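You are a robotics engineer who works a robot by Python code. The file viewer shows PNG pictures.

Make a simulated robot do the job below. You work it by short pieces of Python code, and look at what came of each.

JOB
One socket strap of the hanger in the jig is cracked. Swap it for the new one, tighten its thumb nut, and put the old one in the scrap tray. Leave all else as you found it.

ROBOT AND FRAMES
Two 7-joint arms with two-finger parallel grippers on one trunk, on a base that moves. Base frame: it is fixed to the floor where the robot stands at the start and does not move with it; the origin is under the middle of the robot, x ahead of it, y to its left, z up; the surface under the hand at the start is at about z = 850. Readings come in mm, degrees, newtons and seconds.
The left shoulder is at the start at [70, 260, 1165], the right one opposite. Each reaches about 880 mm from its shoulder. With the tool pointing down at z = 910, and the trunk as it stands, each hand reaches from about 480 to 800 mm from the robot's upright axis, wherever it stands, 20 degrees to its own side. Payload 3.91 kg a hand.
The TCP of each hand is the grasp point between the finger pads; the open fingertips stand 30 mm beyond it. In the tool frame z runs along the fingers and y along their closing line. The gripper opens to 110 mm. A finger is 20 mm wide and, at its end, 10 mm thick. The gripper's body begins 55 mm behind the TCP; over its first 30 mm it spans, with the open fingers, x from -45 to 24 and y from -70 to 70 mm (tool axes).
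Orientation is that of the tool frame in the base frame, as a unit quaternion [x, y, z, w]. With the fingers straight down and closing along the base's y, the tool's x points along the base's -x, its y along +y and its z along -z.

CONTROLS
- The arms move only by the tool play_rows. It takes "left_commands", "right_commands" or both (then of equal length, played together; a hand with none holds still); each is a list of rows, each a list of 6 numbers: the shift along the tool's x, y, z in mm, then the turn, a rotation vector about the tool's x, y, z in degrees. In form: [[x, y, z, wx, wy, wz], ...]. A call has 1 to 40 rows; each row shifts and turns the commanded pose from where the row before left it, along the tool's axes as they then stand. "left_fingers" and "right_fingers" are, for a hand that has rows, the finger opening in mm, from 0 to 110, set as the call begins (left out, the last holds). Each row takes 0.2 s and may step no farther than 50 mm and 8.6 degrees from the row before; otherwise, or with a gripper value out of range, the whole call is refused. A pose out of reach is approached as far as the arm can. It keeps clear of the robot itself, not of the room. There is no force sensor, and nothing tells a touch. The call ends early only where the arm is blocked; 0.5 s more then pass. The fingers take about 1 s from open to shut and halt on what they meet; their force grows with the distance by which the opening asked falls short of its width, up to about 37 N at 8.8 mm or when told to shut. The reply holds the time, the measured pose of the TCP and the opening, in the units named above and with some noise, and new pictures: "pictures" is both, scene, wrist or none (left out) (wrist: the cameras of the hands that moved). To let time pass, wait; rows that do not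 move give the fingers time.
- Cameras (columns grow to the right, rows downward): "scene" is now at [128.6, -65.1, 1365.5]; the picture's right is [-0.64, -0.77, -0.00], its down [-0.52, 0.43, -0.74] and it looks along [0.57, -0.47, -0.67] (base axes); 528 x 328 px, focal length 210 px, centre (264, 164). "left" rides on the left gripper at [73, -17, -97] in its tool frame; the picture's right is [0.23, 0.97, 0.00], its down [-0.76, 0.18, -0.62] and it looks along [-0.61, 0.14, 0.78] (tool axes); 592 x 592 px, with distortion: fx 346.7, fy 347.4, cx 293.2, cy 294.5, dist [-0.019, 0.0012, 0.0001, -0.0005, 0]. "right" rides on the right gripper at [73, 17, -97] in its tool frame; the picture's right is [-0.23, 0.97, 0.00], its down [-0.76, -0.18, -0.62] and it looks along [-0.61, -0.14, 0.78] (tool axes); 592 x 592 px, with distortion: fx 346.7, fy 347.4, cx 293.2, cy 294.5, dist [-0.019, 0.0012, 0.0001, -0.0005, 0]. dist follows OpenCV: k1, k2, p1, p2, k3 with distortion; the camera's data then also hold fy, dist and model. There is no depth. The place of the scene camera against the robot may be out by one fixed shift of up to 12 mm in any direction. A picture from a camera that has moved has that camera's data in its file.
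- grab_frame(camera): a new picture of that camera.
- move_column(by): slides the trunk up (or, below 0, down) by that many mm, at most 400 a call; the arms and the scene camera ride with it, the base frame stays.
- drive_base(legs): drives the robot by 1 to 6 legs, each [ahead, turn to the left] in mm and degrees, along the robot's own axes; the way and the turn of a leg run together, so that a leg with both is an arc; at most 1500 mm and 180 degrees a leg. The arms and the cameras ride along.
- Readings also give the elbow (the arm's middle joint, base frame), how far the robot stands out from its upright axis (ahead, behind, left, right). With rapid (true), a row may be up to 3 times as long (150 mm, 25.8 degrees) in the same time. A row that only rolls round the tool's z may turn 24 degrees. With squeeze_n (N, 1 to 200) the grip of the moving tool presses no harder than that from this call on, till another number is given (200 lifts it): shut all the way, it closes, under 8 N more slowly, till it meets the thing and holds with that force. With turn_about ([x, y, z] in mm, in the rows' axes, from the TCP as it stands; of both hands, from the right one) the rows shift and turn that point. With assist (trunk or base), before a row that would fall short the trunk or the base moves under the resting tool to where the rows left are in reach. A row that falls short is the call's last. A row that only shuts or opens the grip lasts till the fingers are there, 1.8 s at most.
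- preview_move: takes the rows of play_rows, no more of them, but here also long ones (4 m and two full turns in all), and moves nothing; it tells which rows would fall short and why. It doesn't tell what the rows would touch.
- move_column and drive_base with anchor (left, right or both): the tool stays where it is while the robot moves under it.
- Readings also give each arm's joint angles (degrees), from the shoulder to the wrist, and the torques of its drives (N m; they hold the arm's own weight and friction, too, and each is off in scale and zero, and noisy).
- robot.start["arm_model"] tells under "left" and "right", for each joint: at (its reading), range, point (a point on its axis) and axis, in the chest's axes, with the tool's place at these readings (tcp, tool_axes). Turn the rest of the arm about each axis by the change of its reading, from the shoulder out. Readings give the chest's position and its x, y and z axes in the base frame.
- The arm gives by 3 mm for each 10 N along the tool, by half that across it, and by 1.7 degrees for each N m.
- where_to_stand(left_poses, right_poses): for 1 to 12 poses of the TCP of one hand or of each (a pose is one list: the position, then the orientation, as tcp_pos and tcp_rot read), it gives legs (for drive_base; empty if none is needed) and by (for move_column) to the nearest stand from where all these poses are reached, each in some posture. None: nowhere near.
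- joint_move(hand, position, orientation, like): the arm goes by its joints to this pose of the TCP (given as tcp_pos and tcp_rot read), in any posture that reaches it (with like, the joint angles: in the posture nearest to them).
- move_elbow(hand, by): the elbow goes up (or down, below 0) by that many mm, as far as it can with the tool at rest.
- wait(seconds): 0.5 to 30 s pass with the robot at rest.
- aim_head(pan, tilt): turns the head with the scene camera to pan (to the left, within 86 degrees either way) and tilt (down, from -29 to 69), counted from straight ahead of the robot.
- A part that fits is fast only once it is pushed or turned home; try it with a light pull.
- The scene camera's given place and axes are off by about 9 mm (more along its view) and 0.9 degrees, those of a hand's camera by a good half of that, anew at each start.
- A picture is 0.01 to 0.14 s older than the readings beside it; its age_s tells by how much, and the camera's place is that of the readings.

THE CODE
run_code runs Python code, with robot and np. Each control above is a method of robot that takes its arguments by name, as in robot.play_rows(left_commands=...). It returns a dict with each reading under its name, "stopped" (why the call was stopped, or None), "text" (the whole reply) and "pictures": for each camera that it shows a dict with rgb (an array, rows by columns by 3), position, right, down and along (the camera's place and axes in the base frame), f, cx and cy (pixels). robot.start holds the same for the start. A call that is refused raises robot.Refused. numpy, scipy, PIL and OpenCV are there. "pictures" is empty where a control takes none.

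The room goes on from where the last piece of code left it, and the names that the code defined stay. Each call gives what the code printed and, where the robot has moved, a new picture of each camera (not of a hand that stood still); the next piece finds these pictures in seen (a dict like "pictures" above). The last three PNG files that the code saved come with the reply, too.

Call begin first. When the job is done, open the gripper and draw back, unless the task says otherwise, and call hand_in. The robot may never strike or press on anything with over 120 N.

Request:
begin()

```text
The code runs in /workdir/runs/start0.
time: 0.0
left_tcp_pos: [381.5, -65.4, 1129.7]
left_tcp_rot: [0.0, 1.0, 0.001, 0.0]
left_finger_gap: 109.7
left_joint angles: [138.6, -7.4, -102.5, 100.2, -59.7, 43.6, -155.7]
left_joint torques: [14.91, 6.33, 4.65, -5.34, 0.07, 0.18, 0.16]
left_elbow: [318.8, 179.1, 1440.6]
right_tcp_pos: [377.2, -509.1, 1124.0]
right_tcp_rot: [0.0, 1.0, 0.0, 0.001]
right_finger_gap: 110.0
right_joint angles: [-6.8, 130.6, 10.8, 112.6, -73.5, 37.3, 124.7]
right_joint torques: [9.03, 13.71, 6.06, -2.43, -0.09, -0.18, -0.12]
right_elbow: [130.6, -542.3, 1411.3]
trunk travel left (down, up): [-675.0, 265.0]
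robot x, y, heading: [-4.9, -1.6, 0.0]
stands out: [434.0, 284.0, 324.0, 626.0]
chest position: [0.1, -0.0, 1164.9]
chest axes: [[1.0, 0.0, -0.0001], [0.0, 1.0, 0.0003], [0.0001, -0.0003, 1.0]]
head pan, tilt: [-39.5, 42.3]
at 0 s; pictures: scene, right, left
```

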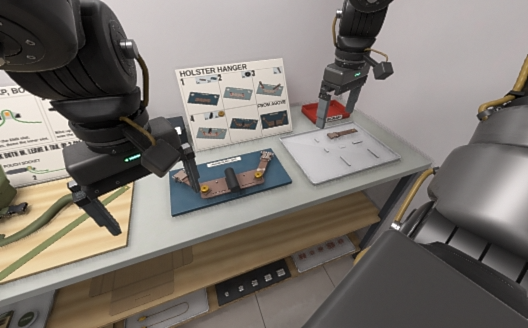

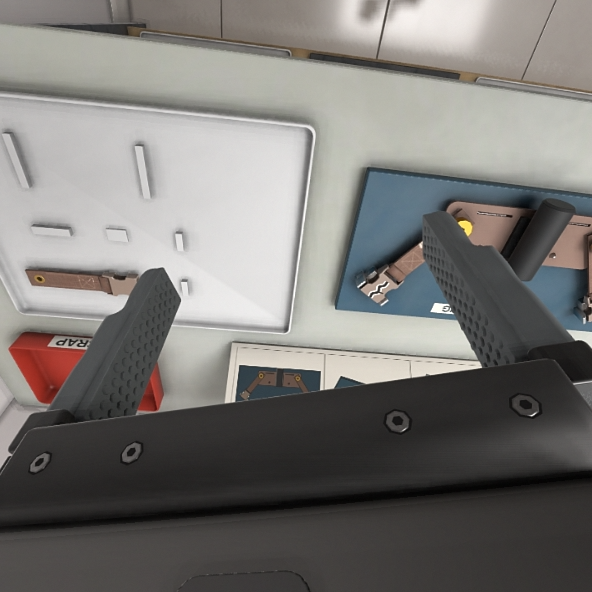

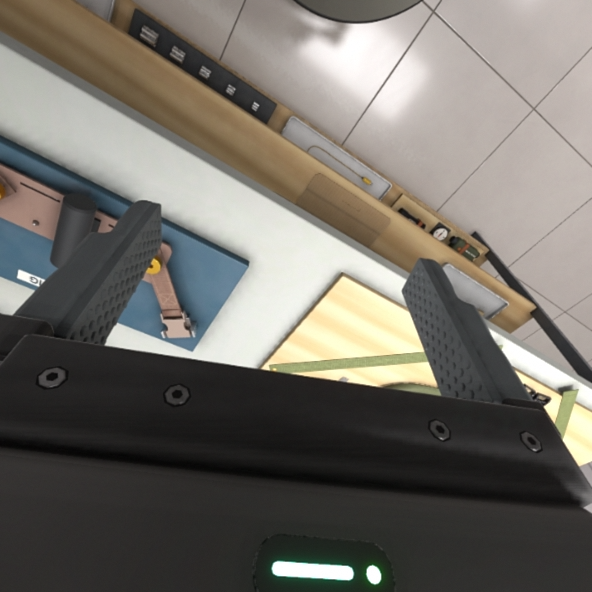

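```python
from PIL import Image
import cv2, json
print(robot.start.keys())
print(robot.start['text'])
for k,v in robot.start['pictures'].items():
    print(k,{a:(b if a!='rgb' else b.shape) for a,b in v.items()})
print(robot.start['arm_model'])
def save(rgb,name,box=None,scale=1):
    im=Image.fromarray(np.asarray(rgb).astype(np.uint8))
    if box: im=im.crop(box)
    if scale!=1: im=im.resize((int(im.width*scale),int(im.height*scale)),Image.BICUBIC)
    im.save(name)
save(robot.start['pictures']['scene']['rgb'],'a.png',(150,40,420,230),4)
```

```text
dict_keys(['stopped', 'text', 'time', 'left_tcp_pos', 'left_tcp_rot', 'left_finger_gap', 'left_joint angles', 'left_joint torques', 'left_elbow', 'right_tcp_pos', 'right_tcp_rot', 'right_finger_gap', 'right_joint angles', 'right_joint torques', 'right_elbow', 'trunk travel left (down, up)', 'robot x, y, heading', 'stands out', 'chest position', 'chest axes', 'head pan, tilt', 'pictures', 'arm_model'])
time: 0.0
left_tcp_pos: [381.5, -65.4, 1129.7]
left_tcp_rot: [0.0, 1.0, 0.001, 0.0]
left_finger_gap: 109.7
left_joint angles: [138.6, -7.4, -102.5, 100.2, -59.7, 43.6, -155.7]
left_joint torques: [14.91, 6.33, 4.65, -5.34, 0.07, 0.18, 0.16]
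left_elbow: [318.8, 179.1, 1440.6]
right_tcp_pos: [377.2, -509.1, 1124.0]
right_tcp_rot: [0.0, 1.0, 0.0, 0.001]
right_finger_gap: 110.0
right_joint angles: [-6.8, 130.6, 10.8, 112.6, -73.5, 37.3, 124.7]
right_joint torques: [9.03, 13.71, 6.06, -2.43, -0.09, -0.18, -0.12]
right_elbow: [130.6, -542.3, 1411.3]
trunk travel left (down, up): [-675.0, 265.0]
robot x, y, heading: [-4.9, -1.6, 0.0]
stands out: [434.0, 284.0, 324.0, 626.0]
chest position: [0.1, -0.0, 1164.9]
chest axes: [[1.0, 0.0, -0.0001], [0.0, 1.0, 0.0003], [0.0001, -0.0003, 1.0]]
head pan, tilt: [-39.5, 42.3]
scene {'position': array([ 128.6,  -65.1, 1365.5]), 'right': array([-6.363e-01, -7.714e-01, -1.000e-04]), 'down': array([-0.5197,  0.4288, -0.739 ]), 'along': array([ 0.5701, -0.4702, -0.6737]), 'f': 210.1, 'cx': 264.0, 'cy': 164.0, 'age_s': 0.017, 'rgb': (328, 528, 3)}
right {'position': array([ 303.1, -491.4, 1223.7]), 'right': array([2.279e-01, 9.737e-01, 8.000e-04]), 'down': array([ 0.7601, -0.1785,  0.6249]), 'along': array([ 0.6085, -0.1418, -0.7807]), 'f': 346.7, 'cx': 293.2, 'cy': 294.5, 'fy': 347.4, 'dist': array([-0.019 ,  0.0012,  0.0001, -0.0005,  0.    ]), 'model': 'radial', 'age_s': 0.025, 'rgb': (592, 592, 3)}
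left {'position': array([ 308.4,  -83.4, 1224.7]), 'right': array([-2.270e-01,  9.739e-01, -3.000e-04]), 'down': array([0.7616, 0.1777, 0.6233]), 'along': array([ 0.607 ,  0.1412, -0.782 ]), 'f': 346.7, 'cx': 293.2, 'cy': 294.5, 'fy': 347.4, 'dist': array([-0.019 ,  0.0012,  0.0001, -0.0005,  0.    ]), 'model': 'radial', 'age_s': 0.041, 'rgb': (592, 592, 3)}
{'left': {'at': [138.58, -7.39, -102.54, 100.2, -59.66, 43.63, -155.68], 'range': [[-66.0, 170.0], [-23.0, 147.0], [-147.0, 147.0], [2.0, 144.0], [-84.0, 84.0], [-115.0, 115.0], [-172.0, 172.0]], 'point': [[69.9, 188.1, 0.0], [69.9, 260.5, 0.0], [144.3, 245.9, 84.4], [320.5, 181.8, 274.1], [332.3, -43.3, 210.7], [381.0, -65.3, 154.6], [381.0, -65.3, 99.6]], 'axis': [[0.0, -1.0, 0.0003], [-0.75, 0.0002, 0.6614], [-0.6559, 0.1285, -0.7438], [0.7506, 0.2151, -0.6248], [-0.6597, 0.2979, -0.69], [0.4116, 0.9114, -0.0001], [0.0, 0.0001, 1.0]], 'slides': [False, False, False, False, False, False, False], 'tcp': [381.0, -65.3, -35.4], 'tool_axes': [[-1.0, -0.0002, 0.0], [-0.0002, 1.0, -0.0001], [0.0, -0.0001, -1.0]]}, 'right': {'at': [-6.81, 130.57, 10.8, 112.64, -73.53, 37.28, 124.72], 'range': [[-66.0, 170.0], [-23.0, 147.0], [-147.0, 147.0], [2.0, 144.0], [-84.0, 84.0], [-115.0, 115.0], [-172.0, 172.0]], 'point': [[69.9, -187.5, 0.1], [69.9, -259.8, 0.1], [78.6, -346.1, 73.5], [129.8, -543.4, 245.4], [349.5, -469.8, 211.8], [376.2, -508.4, 150.1], [376.2, -508.4, 95.1]], 'axis': [[0.0, -1.0, 0.0003], [-0.993, 0.0, 0.1184], [0.077, -0.7594, 0.646], [-0.0978, 0.6391, 0.7629], [0.453, -0.654, 0.6059], [0.8221, 0.5694, 0.0], [0.0, -0.0001, -1.0]], 'slides': [False, False, False, False, False, False, False], 'tcp': [376.2, -508.4, -39.9], 'tool_axes': [[-1.0, 0.0002, 0.0], [0.0002, 1.0, -0.0001], [0.0, -0.0001, -1.0]]}}
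at 0 s; pictures: a.png
```

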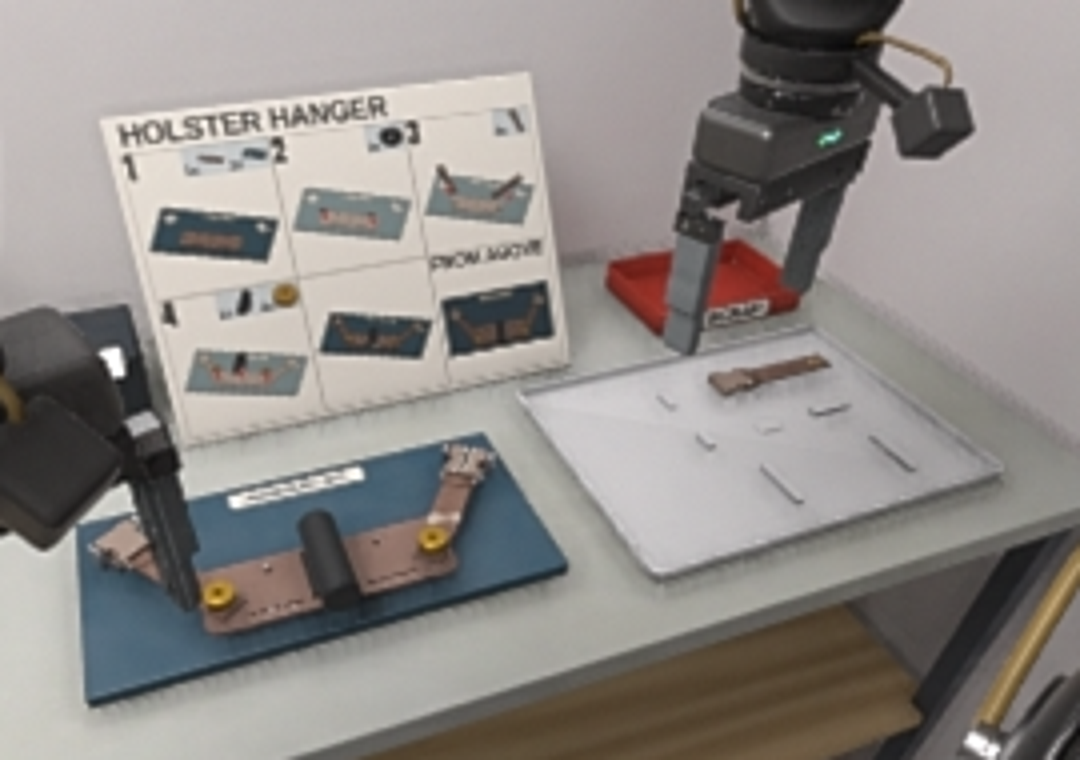

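```python
from scipy.spatial.transform import Rotation as Rot, Slerp
np.set_printoptions(precision=2,suppress=True,linewidth=160)
def camR(p): return np.array([p['right'],p['down'],p['along']]).T
def K(p): return np.array([[p['f'],0,p['cx']],[0,p.get('fy',p['f']),p['cy']],[0,0,1.]])
def ray(p,u,v):
    d=np.array(p.get('dist',np.zeros(5)),float)
    x=cv2.undistortPoints(np.array([[[u,v]]],float),K(p),d)[0,0]
    r=camR(p)@np.array([x[0],x[1],1.]); return np.array(p['position'],float), r/np.linalg.norm(r)
def onz(p,u,v,z):
    o,r=ray(p,u,v); return o+r*(z-o[2])/r[2]
def proj(p,X):
    X=np.atleast_2d(np.array(X,float)); c=(X-p['position'])@camR(p)
    d=np.array(p.get('dist',np.zeros(5)),float)
    return cv2.projectPoints(c,np.zeros(3),np.zeros(3),K(p),d)[0][:,0]
def tri(obs):
    A=np.zeros((3,3));b=np.zeros(3)
    for p,u,v in obs:
        o,r=ray(p,u,v); M=np.eye(3)-np.outer(r,r); A+=M;b+=M@o
    X=np.linalg.solve(A,b)
    return X,[ (proj(p,X)[0]-[u,v]).round(1) for p,u,v in obs]
S=robot.start['pictures']
for n,(u,v) in dict(nutR=(258.5,175),nutL=(204.5,188.5),jig1=(172,216),jig2=(291.5,182),jig3=(271,148),tray1=(314,184),tray2=(400,157),tray3=(353,122),tray4=(280,138),scrap=(326,110),new=(342,134),edge1=(250,228),edge2=(419,171),board1=(196,151),board2=(292,132)).items():
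    print(n,onz(S['scene'],u,v,855))
for n,(u,v) in dict(nutR=(464,228),jig2=(368,168),jig3=(335,309),tray1=(315,125),tray4=(290,333),newhole=(40,278),edge1=(0,27),edge2=(591,102)).items():
    print('R',n,onz(S['right'],u,v,855))
for n,(u,v) in dict(nutL=(153,266),jig1=(249,262),jig4=(193,351)).items():
    print('L',n,onz(S['left'],u,v,855))
```

```text
nutR [ 529.57 -371.49  855.  ]
nutL [ 591.97 -200.64  855.  ]
jig1 [557.77 -80.77 855.  ]
jig2 [ 434.95 -435.27  855.  ]
jig3 [ 615.17 -502.12  855.  ]
tray1 [ 381.9  -485.65  855.  ]
tray2 [ 266.64 -838.8   855.  ]
tray3 [ 521.12 -921.76  855.  ]
tray4 [ 642.34 -575.38  855.  ]
scrap [ 672.98 -917.76  855.  ]
new [ 495.23 -799.84  855.  ]
edge1 [ 386.57 -228.78  855.  ]
edge2 [ 189.53 -814.34  855.  ]
board1 [ 785.64 -265.96  855.  ]
board2 [ 642.1  -645.79  855.  ]
R nutR [ 538.53 -337.8   855.  ]
R jig2 [ 441.99 -442.29  855.  ]
R jig3 [ 629.39 -506.94  855.  ]
R tray1 [ 387.99 -488.91  855.  ]
R tray4 [ 661.03 -579.8   855.  ]
R newhole [ 486.74 -878.03  855.  ]
R edge1 [ 248.74 -735.45  855.  ]
R edge2 [ 426.2  -226.83  855.  ]
L nutL [ 590.77 -202.45  855.  ]
L jig1 [556.83 -83.23 855.  ]
L jig4 [ 741.36 -144.13  855.  ]
at 0 s; pictures: none, as the robot has not moved
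```

```python
last=dict(robot.start)
def upd(r):
    global last
    last=r
    if r.get('stopped'): print('STOPPED:',r['stopped'])
    return r
def pose(h,r=None):
    r=r or last
    return np.array(r[h+'_tcp_pos'],float), Rot.from_quat(r[h+'_tcp_rot'])
def rows_to(p0,R0,p1,R1,step=30,astep=7,nmin=1):
    ang=np.degrees((R0.inv()*R1).magnitude())
    n=max(nmin,int(np.ceil(np.linalg.norm(p1-p0)/step)),int(np.ceil(ang/astep)))
    sl=Slerp([0,1],Rot.concatenate([R0,R1]))
    rows=[];pp,RR=p0,R0
    for i in range(1,n+1):
        p=p0+(p1-p0)*i/n;R=sl(i/n)
        rows.append([float(x) for x in list(RR.inv().apply(p-pp))+list(np.degrees((RR.inv()*R).as_rotvec()))])
        pp,RR=p,R
    return rows
def play(h,rows,fingers=None,**kw):
    r=None
    for i in range(0,len(rows),40):
        a={h+'_commands':rows[i:i+40]}
        if fingers is not None: a[h+'_fingers']=fingers
        r=upd(robot.play_rows(**a,**kw))
        if r.get('stopped'): break
    return r
def go(h,p,R=None,step=30,astep=7,fingers=None,**kw):
    p0,R0=pose(h)
    if R is None: R=R0
    r=play(h,rows_to(p0,R0,np.array(p,float),R,step,astep),fingers,**kw)
    p1,R1=pose(h)
    print(h,'at',p1,'err',p1-p,'ang',np.degrees((R1*R.inv()).as_rotvec()),'gap',r[h+'_finger_gap'],'j',r[h+'_joint angles'])
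    return r
DOWN=Rot.from_quat([0,1,0,0])
def Rz(a): return Rot.from_euler('z',a,degrees=True)
def ori(yaw,pitch=0,roll=0):
    # pitch>0: fingers point forward
    return Rz(yaw)*Rot.from_euler('y',-pitch,degrees=True)*Rot.from_euler('x',roll,degrees=True)*DOWN
def grab(c):
    r=robot.grab_frame(camera=c); return r['pictures'][c]
print(ori(0,30).apply([0,0,1]))
p0,R0=pose('right')
tp=np.array([540,-410,1080.]);tR=ori(-11,40)
print(robot.preview_move(right_commands=rows_to(p0,R0,tp,tR))['text'])
```

```text
[ 0.5   0.   -0.87]
every row is in reach
at 0 s; pictures: scene
```

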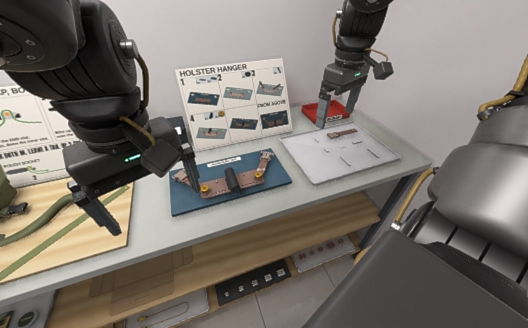

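```python
r=go('right',[570,-420,1085],ori(-15,52))
p=grab('right'); save(np.rot90(p['rgb'],2),'a.png',(0,200,592,592),2.5)
```

```text
right at [ 570.  -418.5 1087.5] err [0.  1.5 2.5] ang [0.14 0.2  0.09] gap 110.0 j [-32.1, 134.4, 25.8, 124.5, -45.8, -29.2, 167.5]
at 2 s; pictures: scene, right, a.png
```

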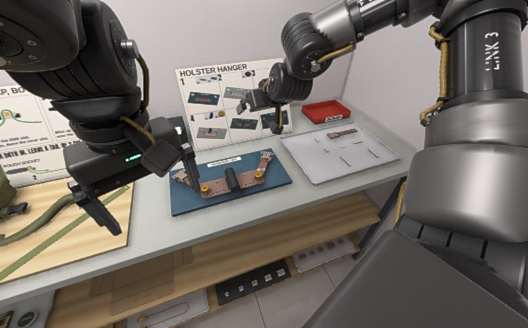

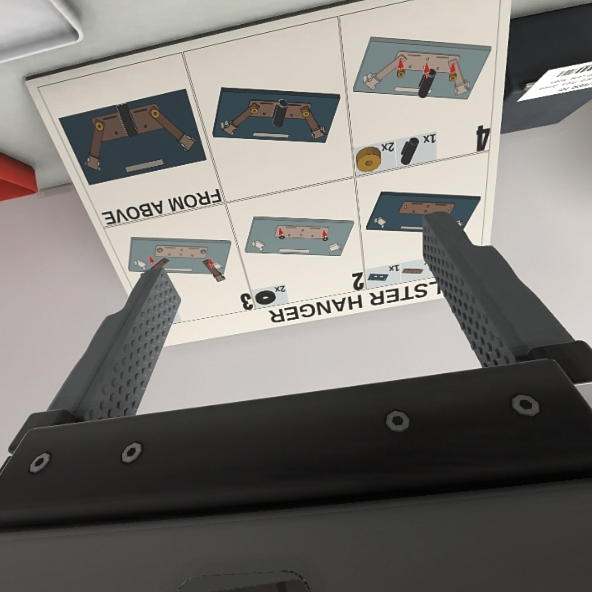

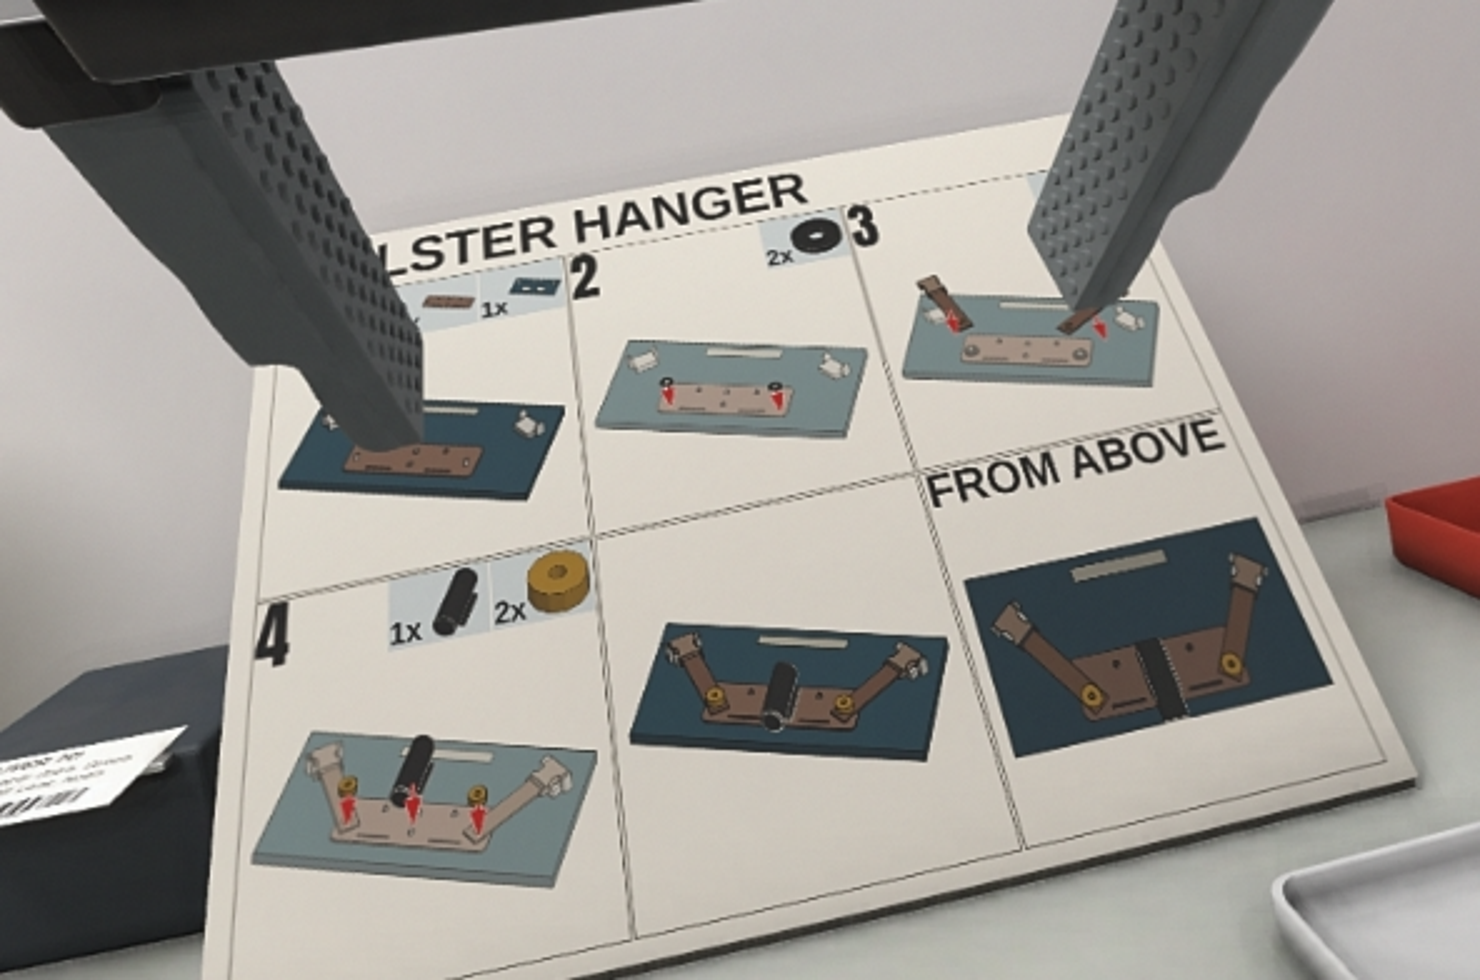

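```python
P_board=p
r=go('right',[520,-390,1060],ori(-11,10))
r=go('right',[540,-385,965],ori(-11,0))
p=grab('right'); V1=p; save(np.rot90(p['rgb'],2),'a.png',(0,200,592,592),2.5)
```

```text
right at [ 518.9 -391.1 1057.8] err [-1.1 -1.1 -2.2] ang [ 0.16 -0.16 -0.28] gap 110.0 j [-38.9, 137.1, 38.3, 109.0, -62.7, 19.8, 158.4]
right at [ 539.3 -385.6  967.6] err [-0.7 -0.6  2.6] ang [-0.47 -0.07  0.09] gap 110.0 j [-53.7, 142.6, 36.4, 98.0, -57.4, 23.5, 154.8]
at 5 s; pictures: scene, right, a.png
```

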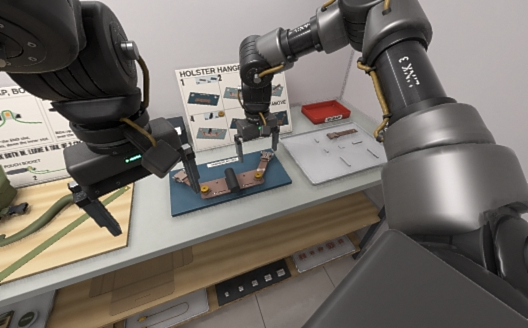

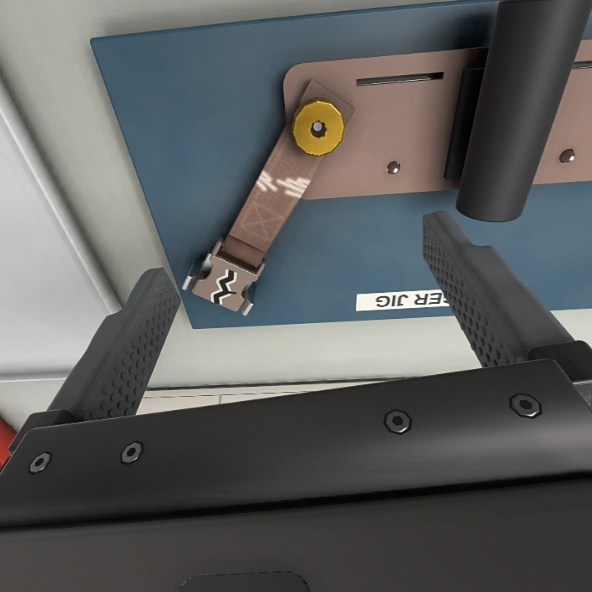

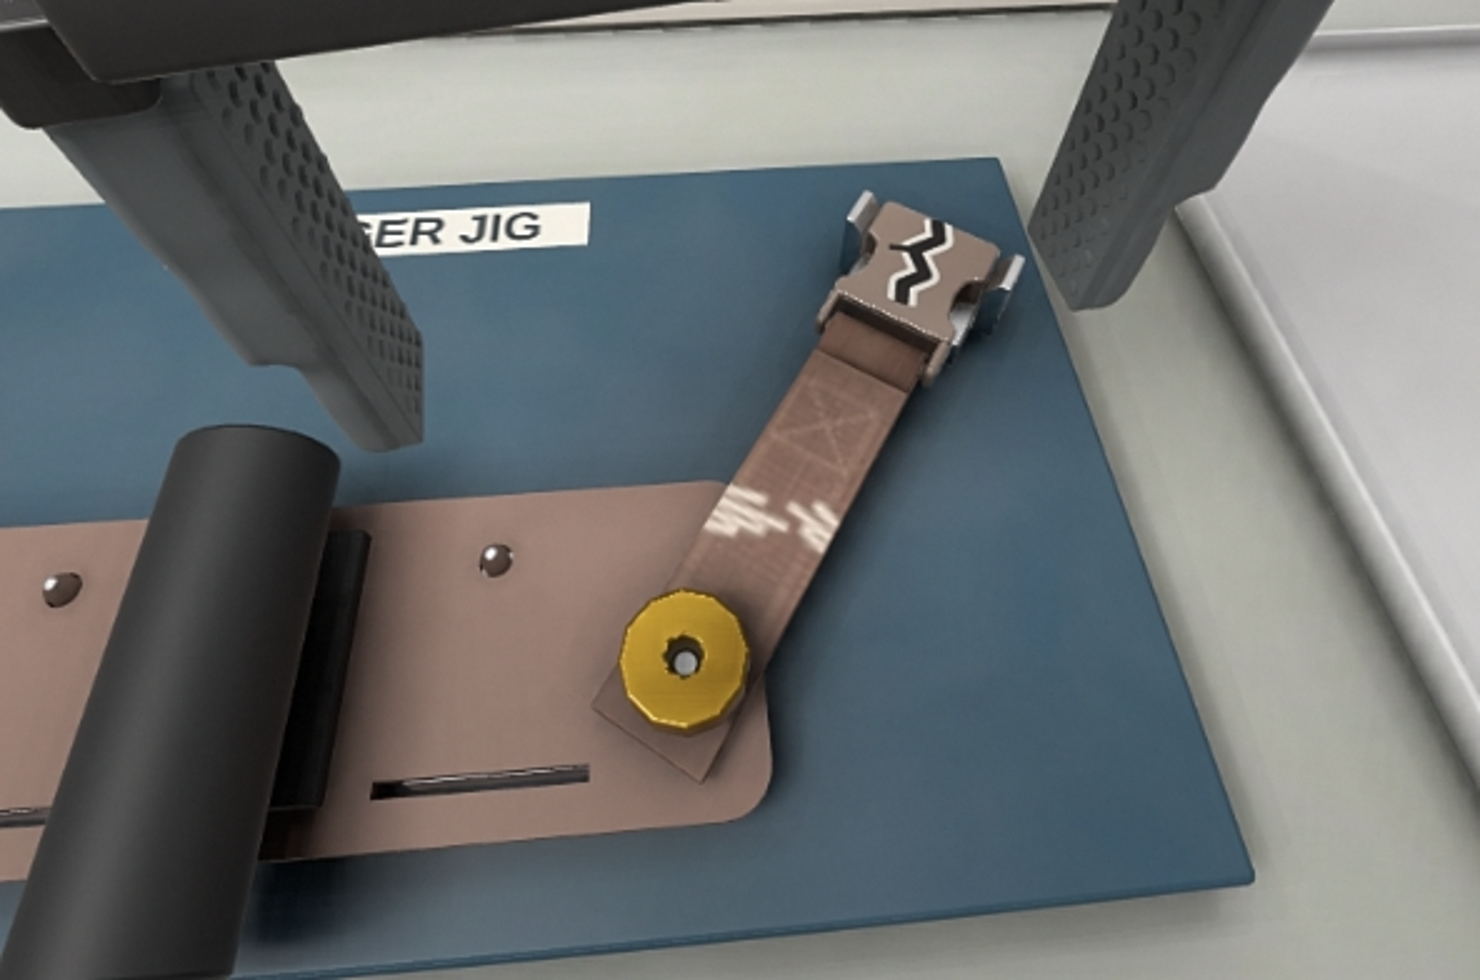

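```python
TH=-19.2
def al(X): 
    X=np.array(X,float); return Rz(-TH).apply(X)
def xy(a,l,z): return Rz(TH).apply([a,l,z])
print('nut',tri([(V1,318.5,128),(S['right'],464,228)]))
for z in (100,200,300): print(onz(S['left'],350,22,z))
r=go('right',[520,-400,1060],ori(-11,0))
r=go('right',[490,-740,1060],ori(-11,10))
p=grab('right'); V2=p; save(np.rot90(p['rgb'],2),'a.png',(0,200,592,592),2.5)
```

```text
nut (array([ 507.05, -359.21,  905.34]), [array([ 0.6, -1.9]), array([-0.5,  0.6])])
[277.03  59.21 100.  ]
[279.81  46.53 200.  ]
[282.6   33.85 300.  ]
right at [ 522.9 -398.6 1057. ] err [ 2.9  1.4 -3. ] ang [0.01 0.11 0.09] gap 110.0 j [-43.2, 140.4, 39.3, 98.1, -68.7, 31.6, 149.5]
right at [ 487.2 -742.7 1057.5] err [-2.8 -2.7 -2.5] ang [0.37 0.05 0.21] gap 110.0 j [-44.0, 127.2, 10.6, 49.2, -63.5, 45.4, 93.4]
at 10 s; pictures: scene, right, a.png
```

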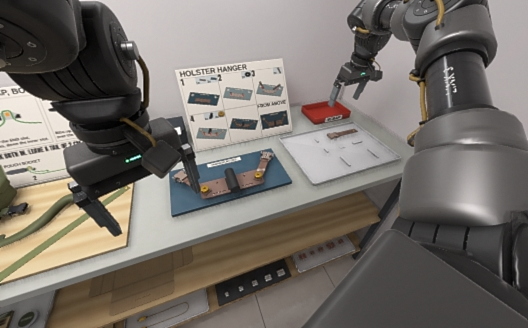

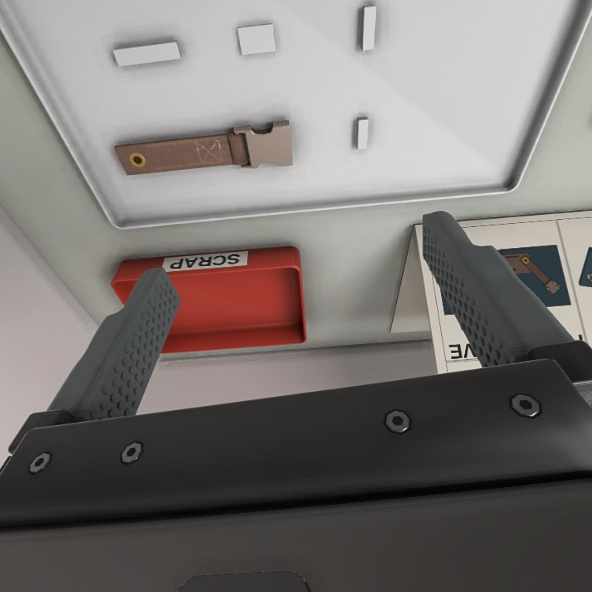

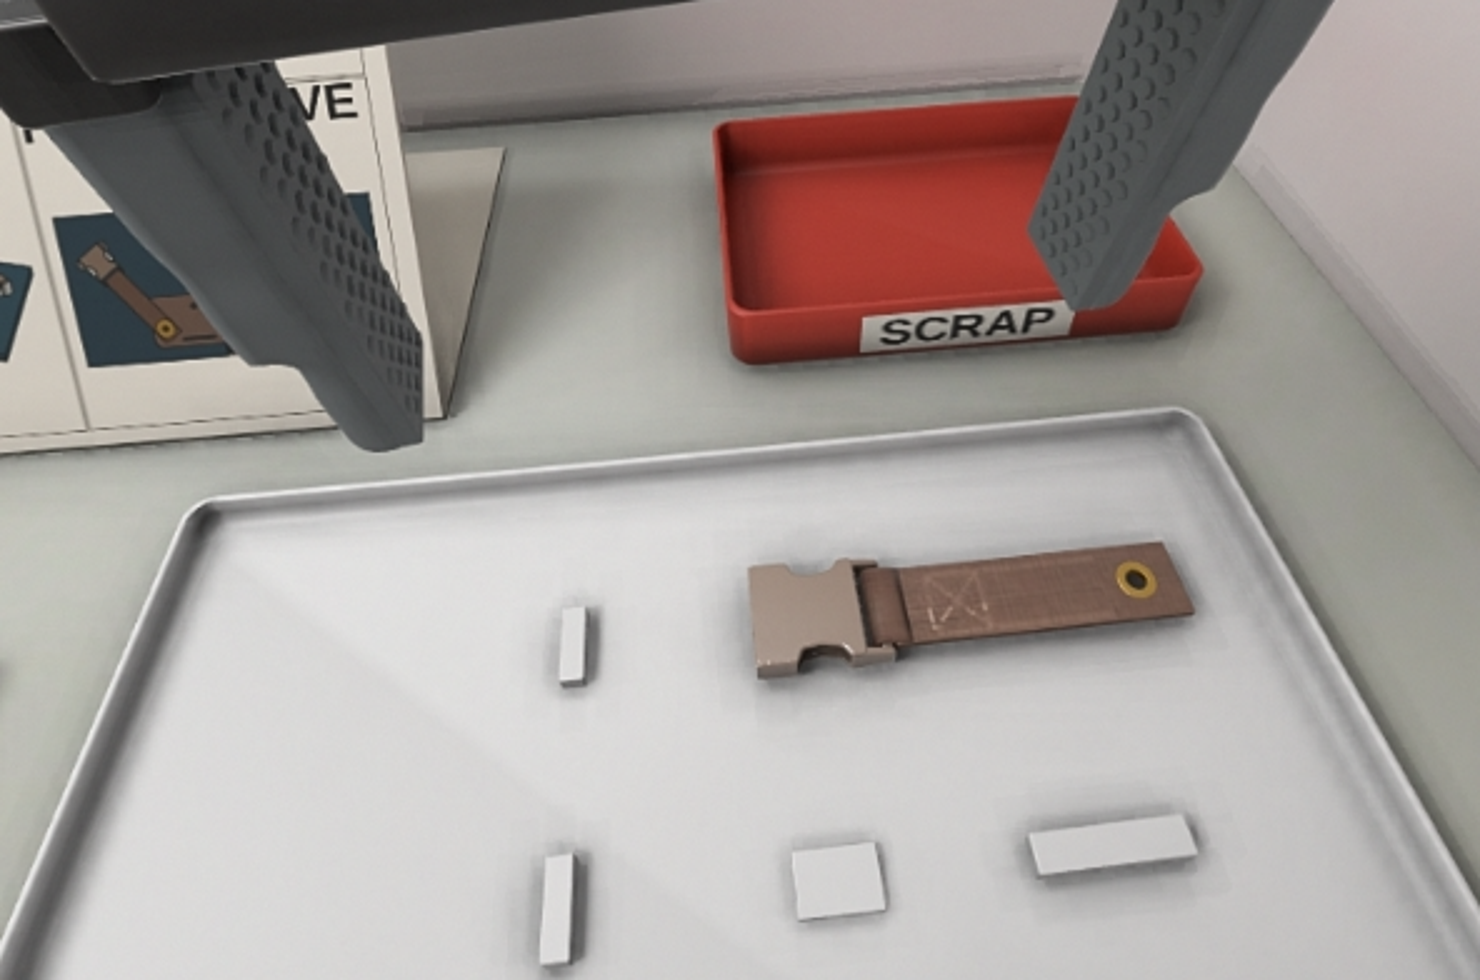

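```python
X,e=tri([(V2,137.5,160),(S['right'],40,278)]);print('new hole',X,al(X),e)
for n,(u,v,z) in dict(scrapFL=(296,247,850),scrapFR=(121,260,850),scrapBL=(305,343,880),wallR1=(0,215,850),wallR2=(110,335,850),wallB=(400,343,850),boardR=(413,224,850),trayBL=(513,190,860),trayBR=(116,227,860)).items():
    print(n,al(onz(V2,u,v,z)))
r=upd(robot.aim_head(pan=-75,tilt=45)); save(r['pictures']['scene']['rgb'],'a.png',None,2)
r=upd(robot.aim_head(pan=-39.5,tilt=42.3))
print(r['text'])
```

```text
new hole [ 482.04 -871.63  861.68] [ 741.88 -664.62  861.68] [array([1.7, 1.1]), array([-1.1, -0.7])]
scrapFL [ 858.92 -542.04  850.  ]
scrapFR [ 855.14 -735.08  850.  ]
scrapBL [1000.01 -541.66  880.  ]
wallR1 [ 785.49 -824.    850.  ]
wallR2 [ 987.15 -811.18  850.  ]
wallB [1065.28 -398.19  850.  ]
boardR [ 841.67 -418.2   850.  ]
trayBL [ 803.91 -333.28  860.  ]
trayBR [ 805.07 -714.3   860.  ]
time: 12.3
left_tcp_pos: [382.6, -65.5, 1129.7]
left_tcp_rot: [0.0, 1.0, 0.001, 0.0]
left_finger_gap: 109.7
left_joint angles: [138.5, -7.4, -102.6, 100.3, -59.6, 43.5, -155.6]
left_joint torques: [14.96, 6.45, 4.78, -5.55, 0.08, 0.19, 0.09]
left_elbow: [320.8, 180.4, 1439.4]
right_tcp_pos: [487.4, -742.2, 1057.6]
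right_tcp_rot: [0.094, 0.992, -0.006, 0.086]
right_finger_gap: 110.0
right_joint angles: [-43.9, 127.1, 10.7, 49.5, -63.6, 45.1, 93.6]
right_joint torques: [14.89, 14.17, 3.49, -3.39, 0.2, -0.16, -0.06]
right_elbow: [254.7, -557.9, 1312.4]
trunk travel left (down, up): [-675.0, 265.0]
robot x, y, heading: [-4.9, -1.6, 0.0]
stands out: [524.0, 284.0, 324.0, 813.0]
chest position: [0.8, -1.0, 1165.9]
chest axes: [[1.0, 0.0, -0.0002], [0.0, 1.0, 0.0003], [0.0002, -0.0003, 1.0]]
head pan, tilt: [-39.5, 42.4]
at 12 s; pictures: scene, a.png
```

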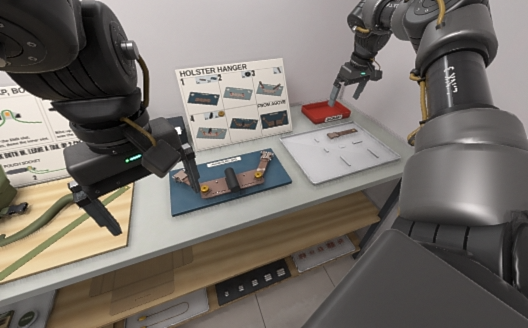

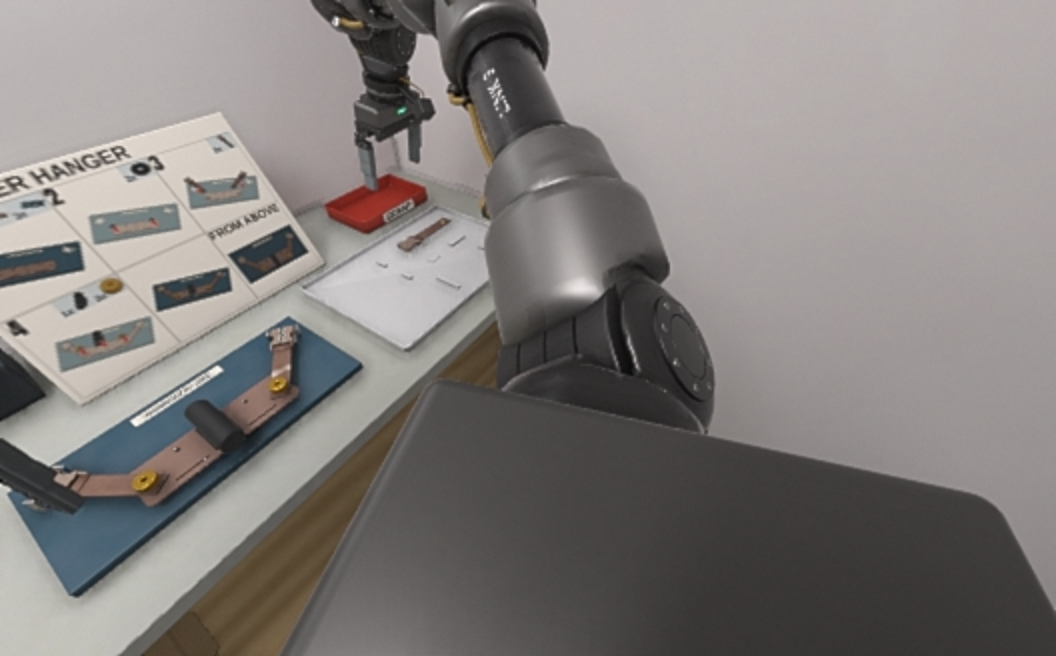

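```python
r=go('right',[510,-360,1040],ori(-11,0))
r=upd(robot.move_column(by=80)); print(r['text'])
r=go('right',[510,-360,980],ori(-11,0))
for i in range(4):
    r=play('right',[[0]*6]); print(r['right_tcp_pos'],r['right_tcp_rot'],r['right_joint angles'],r['chest position'])
for i in range(3):
    r=upd(robot.wait(seconds=0.5)); print(r['right_tcp_pos'],r['right_tcp_rot'],r['right_joint angles'],r['chest position'])
print(r['text'])
```

```text
right at [ 510.4 -359.5 1041.4] err [0.4 0.5 1.4] ang [-0.01 -0.11 -0.25] gap 110.0 j [-44.6, 141.8, 41.8, 104.7, -65.5, 28.7, 159.2]
time: 17.6
left_tcp_pos: [381.5, -66.4, 1209.6]
left_tcp_rot: [0.0, 1.0, 0.001, -0.001]
left_finger_gap: 109.7
left_joint angles: [138.5, -7.4, -102.3, 100.2, -59.9, 43.6, -155.7]
left_joint torques: [15.29, 6.85, 5.16, -5.58, -0.01, 0.27, 0.12]
left_elbow: [322.2, 181.6, 1519.1]
right_tcp_pos: [511.3, -359.8, 1121.5]
right_tcp_rot: [0.098, 0.995, 0.0, 0.001]
right_finger_gap: 110.0
right_joint angles: [-44.7, 141.7, 41.9, 104.6, -65.7, 28.7, 159.0]
right_joint torques: [17.86, 6.5, 6.43, -2.2, -0.18, -0.13, -0.13]
right_elbow: [306.1, -477.9, 1449.2]
trunk travel left (down, up): [-755.0, 185.0]
robot x, y, heading: [-4.9, -1.6, 0.0]
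stands out: [564.0, 284.0, 323.0, 562.0]
chest position: [1.3, -0.5, 1245.0]
chest axes: [[1.0, 0.0, -0.0007], [0.0, 1.0, 0.0003], [0.0007, -0.0003, 1.0]]
head pan, tilt: [-39.5, 42.4]
right at [ 509.8 -360.6  980.7] err [-0.2 -0.6  0.7] ang [-0.22  0.14  0.33] gap 110.0 j [-60.9, 140.8, 39.0, 105.9, -54.4, 13.3, 161.5]
[509.7, -360.3, 980.7] [0.093, 0.996, -0.002, -0.001] [-60.9, 140.7, 39.1, 106.0, -54.4, 13.2, 161.6] [1.0, -0.5, 1245.0]
[509.3, -360.2, 981.1] [0.093, 0.996, -0.002, 0.0] [-60.9, 140.7, 39.1, 106.0, -54.4, 13.2, 161.6] [-0.7, 0.1, 1244.2]
[509.6, -360.3, 980.9] [0.093, 0.996, -0.002, -0.001] [-60.9, 140.7, 39.1, 106.0, -54.4, 13.2, 161.6] [-0.4, 0.0, 1244.2]
[509.5, -360.3, 981.1] [0.093, 0.996, -0.002, 0.0] [-60.9, 140.7, 39.1, 106.0, -54.4, 13.2, 161.6] [-0.6, 0.1, 1244.2]
[509.5, -360.3, 981.0] [0.093, 0.996, -0.002, -0.001] [-60.9, 140.7, 39.1, 106.0, -54.4, 13.2, 161.6] [-0.5, 0.1, 1244.2]
[509.5, -360.3, 981.0] [0.093, 0.996, -0.002, -0.001] [-60.9, 140.7, 39.1, 106.0, -54.4, 13.2, 161.6] [-0.5, 0.0, 1244.2]
[509.5, -360.3, 981.0] [0.093, 0.996, -0.002, -0.001] [-60.9, 140.7, 39.1, 106.0, -54.4, 13.2, 161.6] [-0.5, 0.0, 1244.2]
time: 21.9
left_tcp_pos: [381.2, -65.9, 1210.5]
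left_tcp_rot: [0.0, 1.0, 0.001, 0.0]
left_finger_gap: 109.7
left_joint angles: [138.5, -7.4, -102.3, 100.1, -59.9, 43.7, -155.8]
left_joint torques: [14.67, 6.32, 4.59, -5.21, 0.05, 0.13, 0.1]
left_elbow: [320.3, 182.1, 1518.1]
right_tcp_pos: [509.5, -360.3, 981.0]
right_tcp_rot: [0.093, 0.996, -0.002, -0.001]
right_finger_gap: 110.0
right_joint angles: [-60.9, 140.7, 39.1, 106.0, -54.4, 13.2, 161.6]
right_joint torques: [18.88, 4.46, 6.16, -0.7, -0.11, -0.29, -0.14]
right_elbow: [348.0, -483.5, 1371.4]
trunk travel left (down, up): [-755.0, 185.0]
robot x, y, heading: [-4.9, -1.6, 0.0]
stands out: [561.0, 284.0, 324.0, 568.0]
chest position: [-0.5, 0.0, 1244.2]
chest axes: [[1.0, 0.0, -0.0002], [0.0, 1.0, 0.0002], [0.0002, -0.0002, 1.0]]
head pan, tilt: [-39.5, 42.4]
at 22 s; pictures: scene, right, left
```

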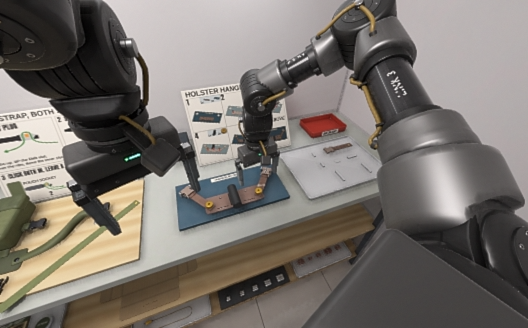

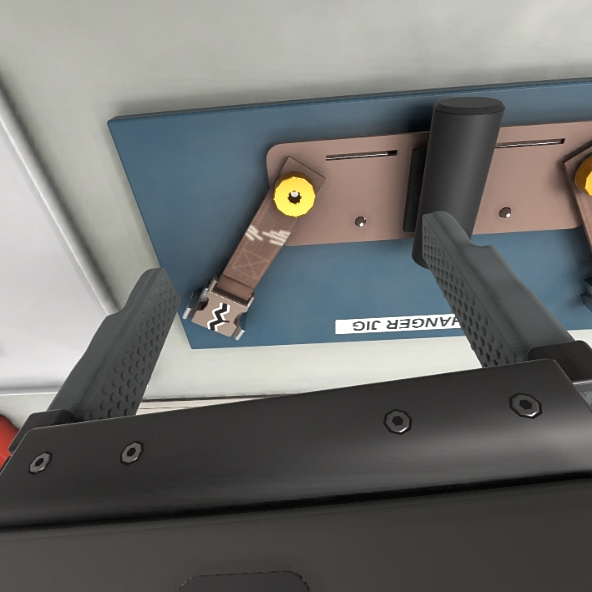

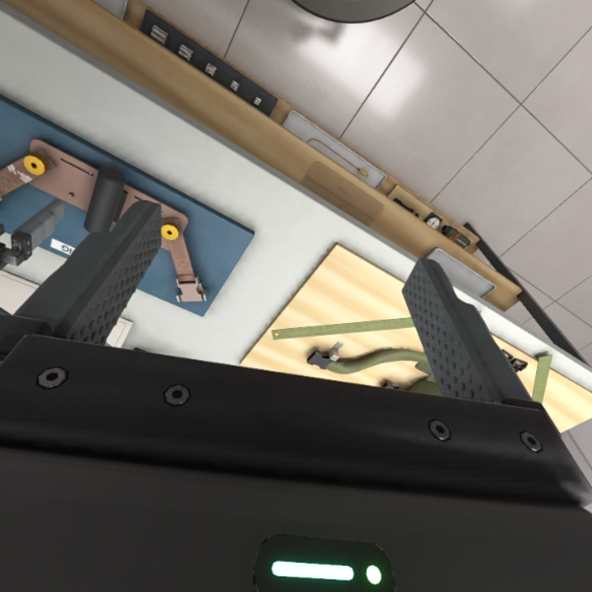

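```python
r=upd(robot.move_elbow(hand='right',by=-100)); print(r['text'])
```

```text
time: 23.0
left_tcp_pos: [381.4, -65.7, 1209.9]
left_tcp_rot: [0.0, 1.0, 0.001, 0.0]
left_finger_gap: 109.7
left_joint angles: [138.2, -7.4, -102.4, 100.4, -59.8, 43.2, -155.6]
left_joint torques: [15.09, 5.96, 4.85, -5.41, 0.09, 0.27, 0.12]
left_elbow: [322.8, 180.8, 1519.2]
right_tcp_pos: [509.8, -359.5, 981.0]
right_tcp_rot: [0.093, 0.996, -0.002, 0.0]
right_finger_gap: 110.0
right_joint angles: [-66.9, 136.7, 50.6, 104.8, -63.8, 10.3, 158.9]
right_joint torques: [19.32, 3.68, 6.42, 0.07, -0.1, -0.16, -0.11]
right_elbow: [346.0, -502.2, 1344.4]
right hand out of reach, approached as far as the arm can: row 1
trunk travel left (down, up): [-755.0, 185.0]
robot x, y, heading: [-4.9, -1.6, 0.0]
stands out: [562.0, 284.0, 324.0, 585.0]
chest position: [-0.4, -0.7, 1247.8]
chest axes: [[1.0, 0.0, -0.0002], [0.0, 1.0, 0.0], [0.0002, 0.0, 1.0]]
head pan, tilt: [-39.5, 42.4]
at 23 s; pictures: scene
```

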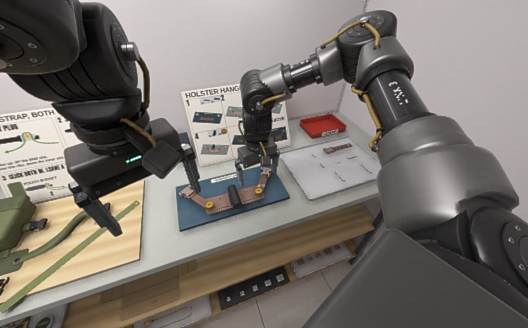

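```python
from scipy.optimize import least_squares
AM=robot.start['arm_model']
def fk(h,q,r=None,full=False):
    r=r or last; m=AM[h]
    R=Rot.identity(); t=np.zeros(3); pts=[]
    for i in range(7):
        a=np.array(m['axis'][i]); a/=np.linalg.norm(a); c=np.array(m['point'][i])
        pts.append(R.apply(c)+t)
        Ri=Rot.from_rotvec(a*np.radians(q[i]-m['at'][i])); ti=c-Ri.apply(c)
        t=R.apply(ti)+t; R=R*Ri
    p=R.apply(m['tcp'])+t; Rt=R*Rot.from_matrix(np.array(m['tool_axes']).T)
    C=Rot.from_matrix(np.array(r['chest axes']).T); c=np.array(r['chest position'])
    if full: return C.apply(p)+c, C*Rt, C.apply(np.array(pts))+c
    return C.apply(p)+c, C*Rt
print(fk('right',last['right_joint angles'])[0],last['right_tcp_pos'])
def iks(h,p,R,n=40,r=None,seed=0):
    rg=np.array(AM[h]['range']); rs=np.random.RandomState(seed); out=[]
    for k in range(n):
        q0=rg[:,0]+(rg[:,1]-rg[:,0])*rs.uniform(.1,.9,7)
        def f(q):
            pp,RR=fk(h,q,r); return np.r_[pp-p,np.degrees((RR*R.inv()).as_rotvec())*3]
        s=least_squares(f,q0,bounds=(rg[:,0],rg[:,1]),max_nfev=40)
        if s.cost<1:
            q=s.x; mg=np.minimum(q-rg[:,0],rg[:,1]-q)[:6].min(); out.append((mg,q,fk(h,q,r,True)[2][3]))
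    out.sort(key=lambda x:-x[0]); return out
for mg,q,e in iks('right',np.array([515,-360,915.]),ori(90))[:25]: print(round(mg),q.round(),e.round())
```

```text
[ 508.8  -359.98  982.39] [509.8, -359.5, 981.0]
10 [107. -13. 136. 101.  46.   8.  95.] [ 433. -197. 1336.]
5 [ 87.  47. -99.  97. -79.  -3.  49.] [ 349. -517. 1229.]
5 [ 87.  47. -99.  97. -79.  -3.  49.] [ 349. -517. 1229.]
5 [ 99. -18. 120.  99.  62.   4. 100.] [ 435. -167. 1290.]
4 [ 86.  47. -98.  97. -80.  -4.  49.] [ 348. -518. 1226.]
3 [ 95. -20. 113.  99.  68.   2. 102.] [ 434. -157. 1269.]
2 [ 93. -21. 110.  98.  71.   0. 103.] [ 434. -154. 1258.]
2 [ 84.  47. -94.  96. -82.  -5.  49.] [ 347. -518. 1218.]
2 [ 84.  47. -94.  96. -82.  -5.  49.] [ 347. -518. 1216.]
2 [ 91. -21. 106.  97.  75.  -1. 104.] [ 433. -150. 1245.]
2 [ 84.  47. -93.  96. -82.  -5.  48.] [ 347. -518. 1215.]
1 [111.  -8. 146. 102.  35.  11.  91.] [ 431. -227. 1361.]
1 [ 83.  47. -93.  96. -83.  -5.  48.] [ 346. -518. 1214.]
1 [ 83.  47. -93.  96. -83.  -5.  48.] [ 346. -518. 1214.]
1 [ 83.  47. -92.  96. -83.  -5.  48.] [ 346. -518. 1213.]
1 [ 83.  47. -92.  96. -83.  -6.  48.] [ 346. -518. 1212.]
1 [ 86. -22.  97.  96.  82.  -5. 106.] [ 430. -145. 1217.]
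0 [ 82.  47. -91.  96. -84.  -6.  48.] [ 346. -518. 1210.]
0 [ 82.  47. -91.  96. -84.  -6.  48.] [ 346. -518. 1210.]
0 [ 82.  47. -91.  96. -84.  -6.  48.] [ 346. -518. 1210.]
0 [112.  -7. 147. 102.  34.  12.  90.] [ 430. -231. 1364.]
0 [ 84. -23.  94.  96.  84.  -6. 106.] [ 429. -144. 1209.]
at 23 s; pictures: none, as the robot has not moved
```

```python
r=go('right',[480,-400,1120],ori(10))
r=go('right',[400,-460,1180],ori(20))
try:
    r=upd(robot.joint_move(hand='right',position=[420,-440,1160],orientation=list(ori(20).as_quat()),like=[125,45,-125,105,-65,20,125])); print(r['text'])
except robot.Refused as e: print('refused',e)
```

```text
right at [ 479.3 -403.1 1118.7] err [-0.7 -3.1 -1.3] ang [-0.01  0.11 -0.13] gap 110.0 j [-41.9, 133.8, 41.2, 109.0, -70.0, 26.2, 133.5]
right at [ 399.1 -458.7 1179.8] err [-0.9  1.3 -0.2] ang [ 0.4  -0.28 -0.42] gap 110.0 j [-16.0, 129.6, 22.2, 117.6, -71.1, 33.7, 117.2]
time: 32.6
left_tcp_pos: [380.8, -64.9, 1209.2]
left_tcp_rot: [0.0, 1.0, 0.001, 0.0]
left_finger_gap: 109.7
left_joint angles: [138.5, -7.4, -102.5, 100.3, -59.7, 43.5, -155.6]
left_joint torques: [14.83, 6.03, 4.98, -4.84, 0.09, 0.17, 0.15]
left_elbow: [322.9, 181.6, 1518.7]
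right_tcp_pos: [420.0, -439.9, 1159.5]
right_tcp_rot: [-0.175, 0.985, 0.001, -0.001]
right_finger_gap: 110.0
right_joint angles: [147.5, 56.4, -134.8, 115.6, -84.0, 28.3, 118.4]
right_joint torques: [12.49, -9.61, 6.78, -1.69, -0.19, -0.26, -0.15]
right_elbow: [209.6, -564.0, 1424.2]
trunk travel left (down, up): [-755.0, 185.0]
robot x, y, heading: [-4.9, -1.6, 0.0]
stands out: [474.0, 284.0, 324.0, 646.0]
chest position: [-0.5, -0.5, 1245.4]
chest axes: [[1.0, 0.0, -0.0002], [0.0, 1.0, -0.0001], [0.0002, 0.0001, 1.0]]
head pan, tilt: [-39.5, 42.4]
at 33 s; pictures: scene, right
```

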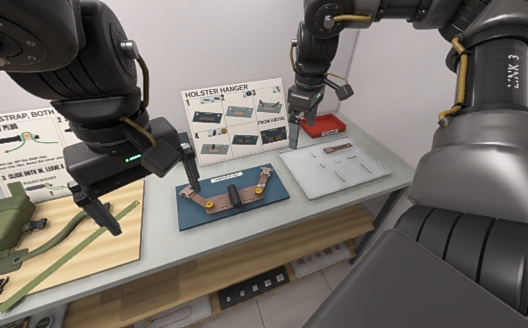

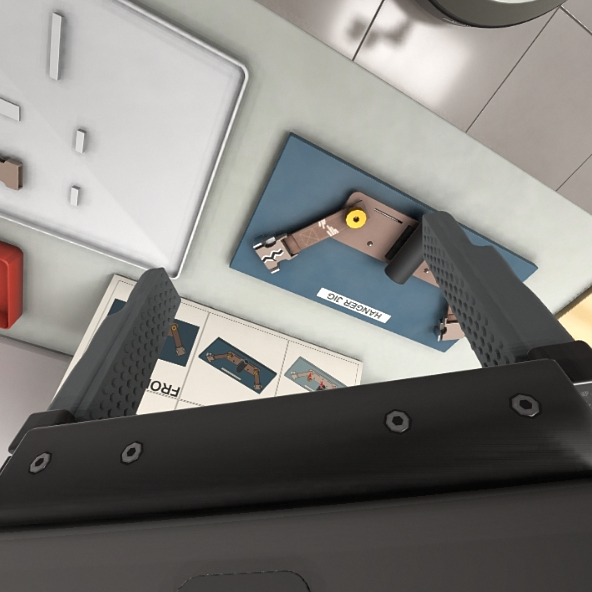

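```python
CMD={'right':(np.array([420,-440,1160.]),ori(20))}
def mv(h,p=None,R=None,step=30,astep=7,fingers=None,quiet=False,nmin=1,**kw):
    p0,R0=CMD[h]
    p=p0.copy() if p is None else np.array(p,float)
    if R is None: R=R0
    r=play(h,rows_to(p0,R0,p,R,step,astep,nmin),fingers,**kw)
    CMD[h]=(p,R)
    p1,R1=pose(h)
    if 'out of reach' in r['text'] or r.get('stopped'): print(r['text'])
    if not quiet: print(h,'at',p1,'err',p1-p,'ang',np.degrees((R1*R.inv()).as_rotvec()),'gap',r[h+'_finger_gap'],'j',r[h+'_joint angles'])
    return r
VIEWS=[]
def view(h='right',settle=True):
    if settle: upd(robot.wait(seconds=0.5))
    r=robot.grab_frame(camera=h); p=r['pictures'][h]
    rr=r if h+'_tcp_pos' in r else last
    p['tcp'],p['R']=pose(h,rr); p['q']=rr[h+'_joint angles']; p['h']=h
    VIEWS.append(p); return p
mv('right',[512,-362,970],ori(0))
for yaw in (0,60,120,180,240,300):
    mv('right',R=ori(yaw)); p=view(); print(len(VIEWS)-1,p['position'],p['R'].inv().apply(p['position']-p['tcp']))
def sheet(ps,name,cols=3,box=(0,0,592,400),scale=1):
    ims=[Image.fromarray(p['rgb']).crop(box) for p in ps]
    w,h=int(ims[0].width*scale),int(ims[0].height*scale)
    S_=Image.new('RGB',(w*cols,h*((len(ims)+cols-1)//cols)))
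    for i,im in enumerate(ims): S_.paste(im.resize((w,h),Image.BICUBIC),(w*(i%cols),h*(i//cols)))
    S_.save(name)
sheet(VIEWS,'a.png')
```

```text
right at [ 511.8 -362.8  970.2] err [-0.2 -0.8  0.2] ang [0.   0.34 0.  ] gap 110.0 j [109.7, 44.2, -125.7, 103.0, -66.1, 9.3, 146.2]
right at [ 511.6 -363.2  970.4] err [-0.4 -1.2  0.4] ang [0.11 0.23 0.11] gap 110.0 j [109.8, 44.3, -125.7, 103.1, -66.1, 9.2, 146.2]
0 [ 439.7 -345.4 1069.5] [ 71.96  18.14 -98.58]
right at [ 510.4 -362.8  970. ] err [-1.6 -0.8  0. ] ang [-0.02  0.26  0.1 ] gap 110.0 j [110.7, 43.9, -127.3, 103.5, -64.9, 9.4, 86.7]
1 [ 459.9 -417.2 1068. ] [ 72.63  16.86 -97.8 ]
right at [ 510.5 -362.8  970.3] err [-1.5 -0.8  0.3] ang [-0.04  0.16  0.16] gap 110.0 j [109.5, 44.5, -125.2, 103.3, -66.4, 8.9, 26.2]
2 [ 532.  -433.5 1067.2] [ 71.86  17.08 -96.91]
right at [ 512.1 -361.2  969.5] err [ 0.1  0.8 -0.5] ang [0.23 0.11 0.23] gap 110.0 j [110.1, 44.4, -126.2, 103.3, -65.5, 9.1, -33.8]
3 [ 584.3 -378.1 1066.2] [ 71.84  16.7  -97.01]
right at [ 513.7 -362.6  969.2] err [ 1.7 -0.6 -0.8] ang [-0.17  0.3   0.1 ] gap 110.0 j [109.3, 44.4, -125.2, 103.0, -66.4, 8.9, -94.0]
4 [ 563.8 -307.4 1064.9] [ 72.7   15.38 -96.04]
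right at [ 510.9 -362.6  969.6] err [-1.1 -0.6 -0.4] ang [-0.2   0.11  0.25] gap 110.0 j [110.3, 44.1, -126.4, 103.3, -65.6, 9.2, -153.8]
5 [ 490.6 -290.6 1067.4] [ 72.7   18.45 -98.  ]
at 49 s; pictures: scene, right, a.png
```

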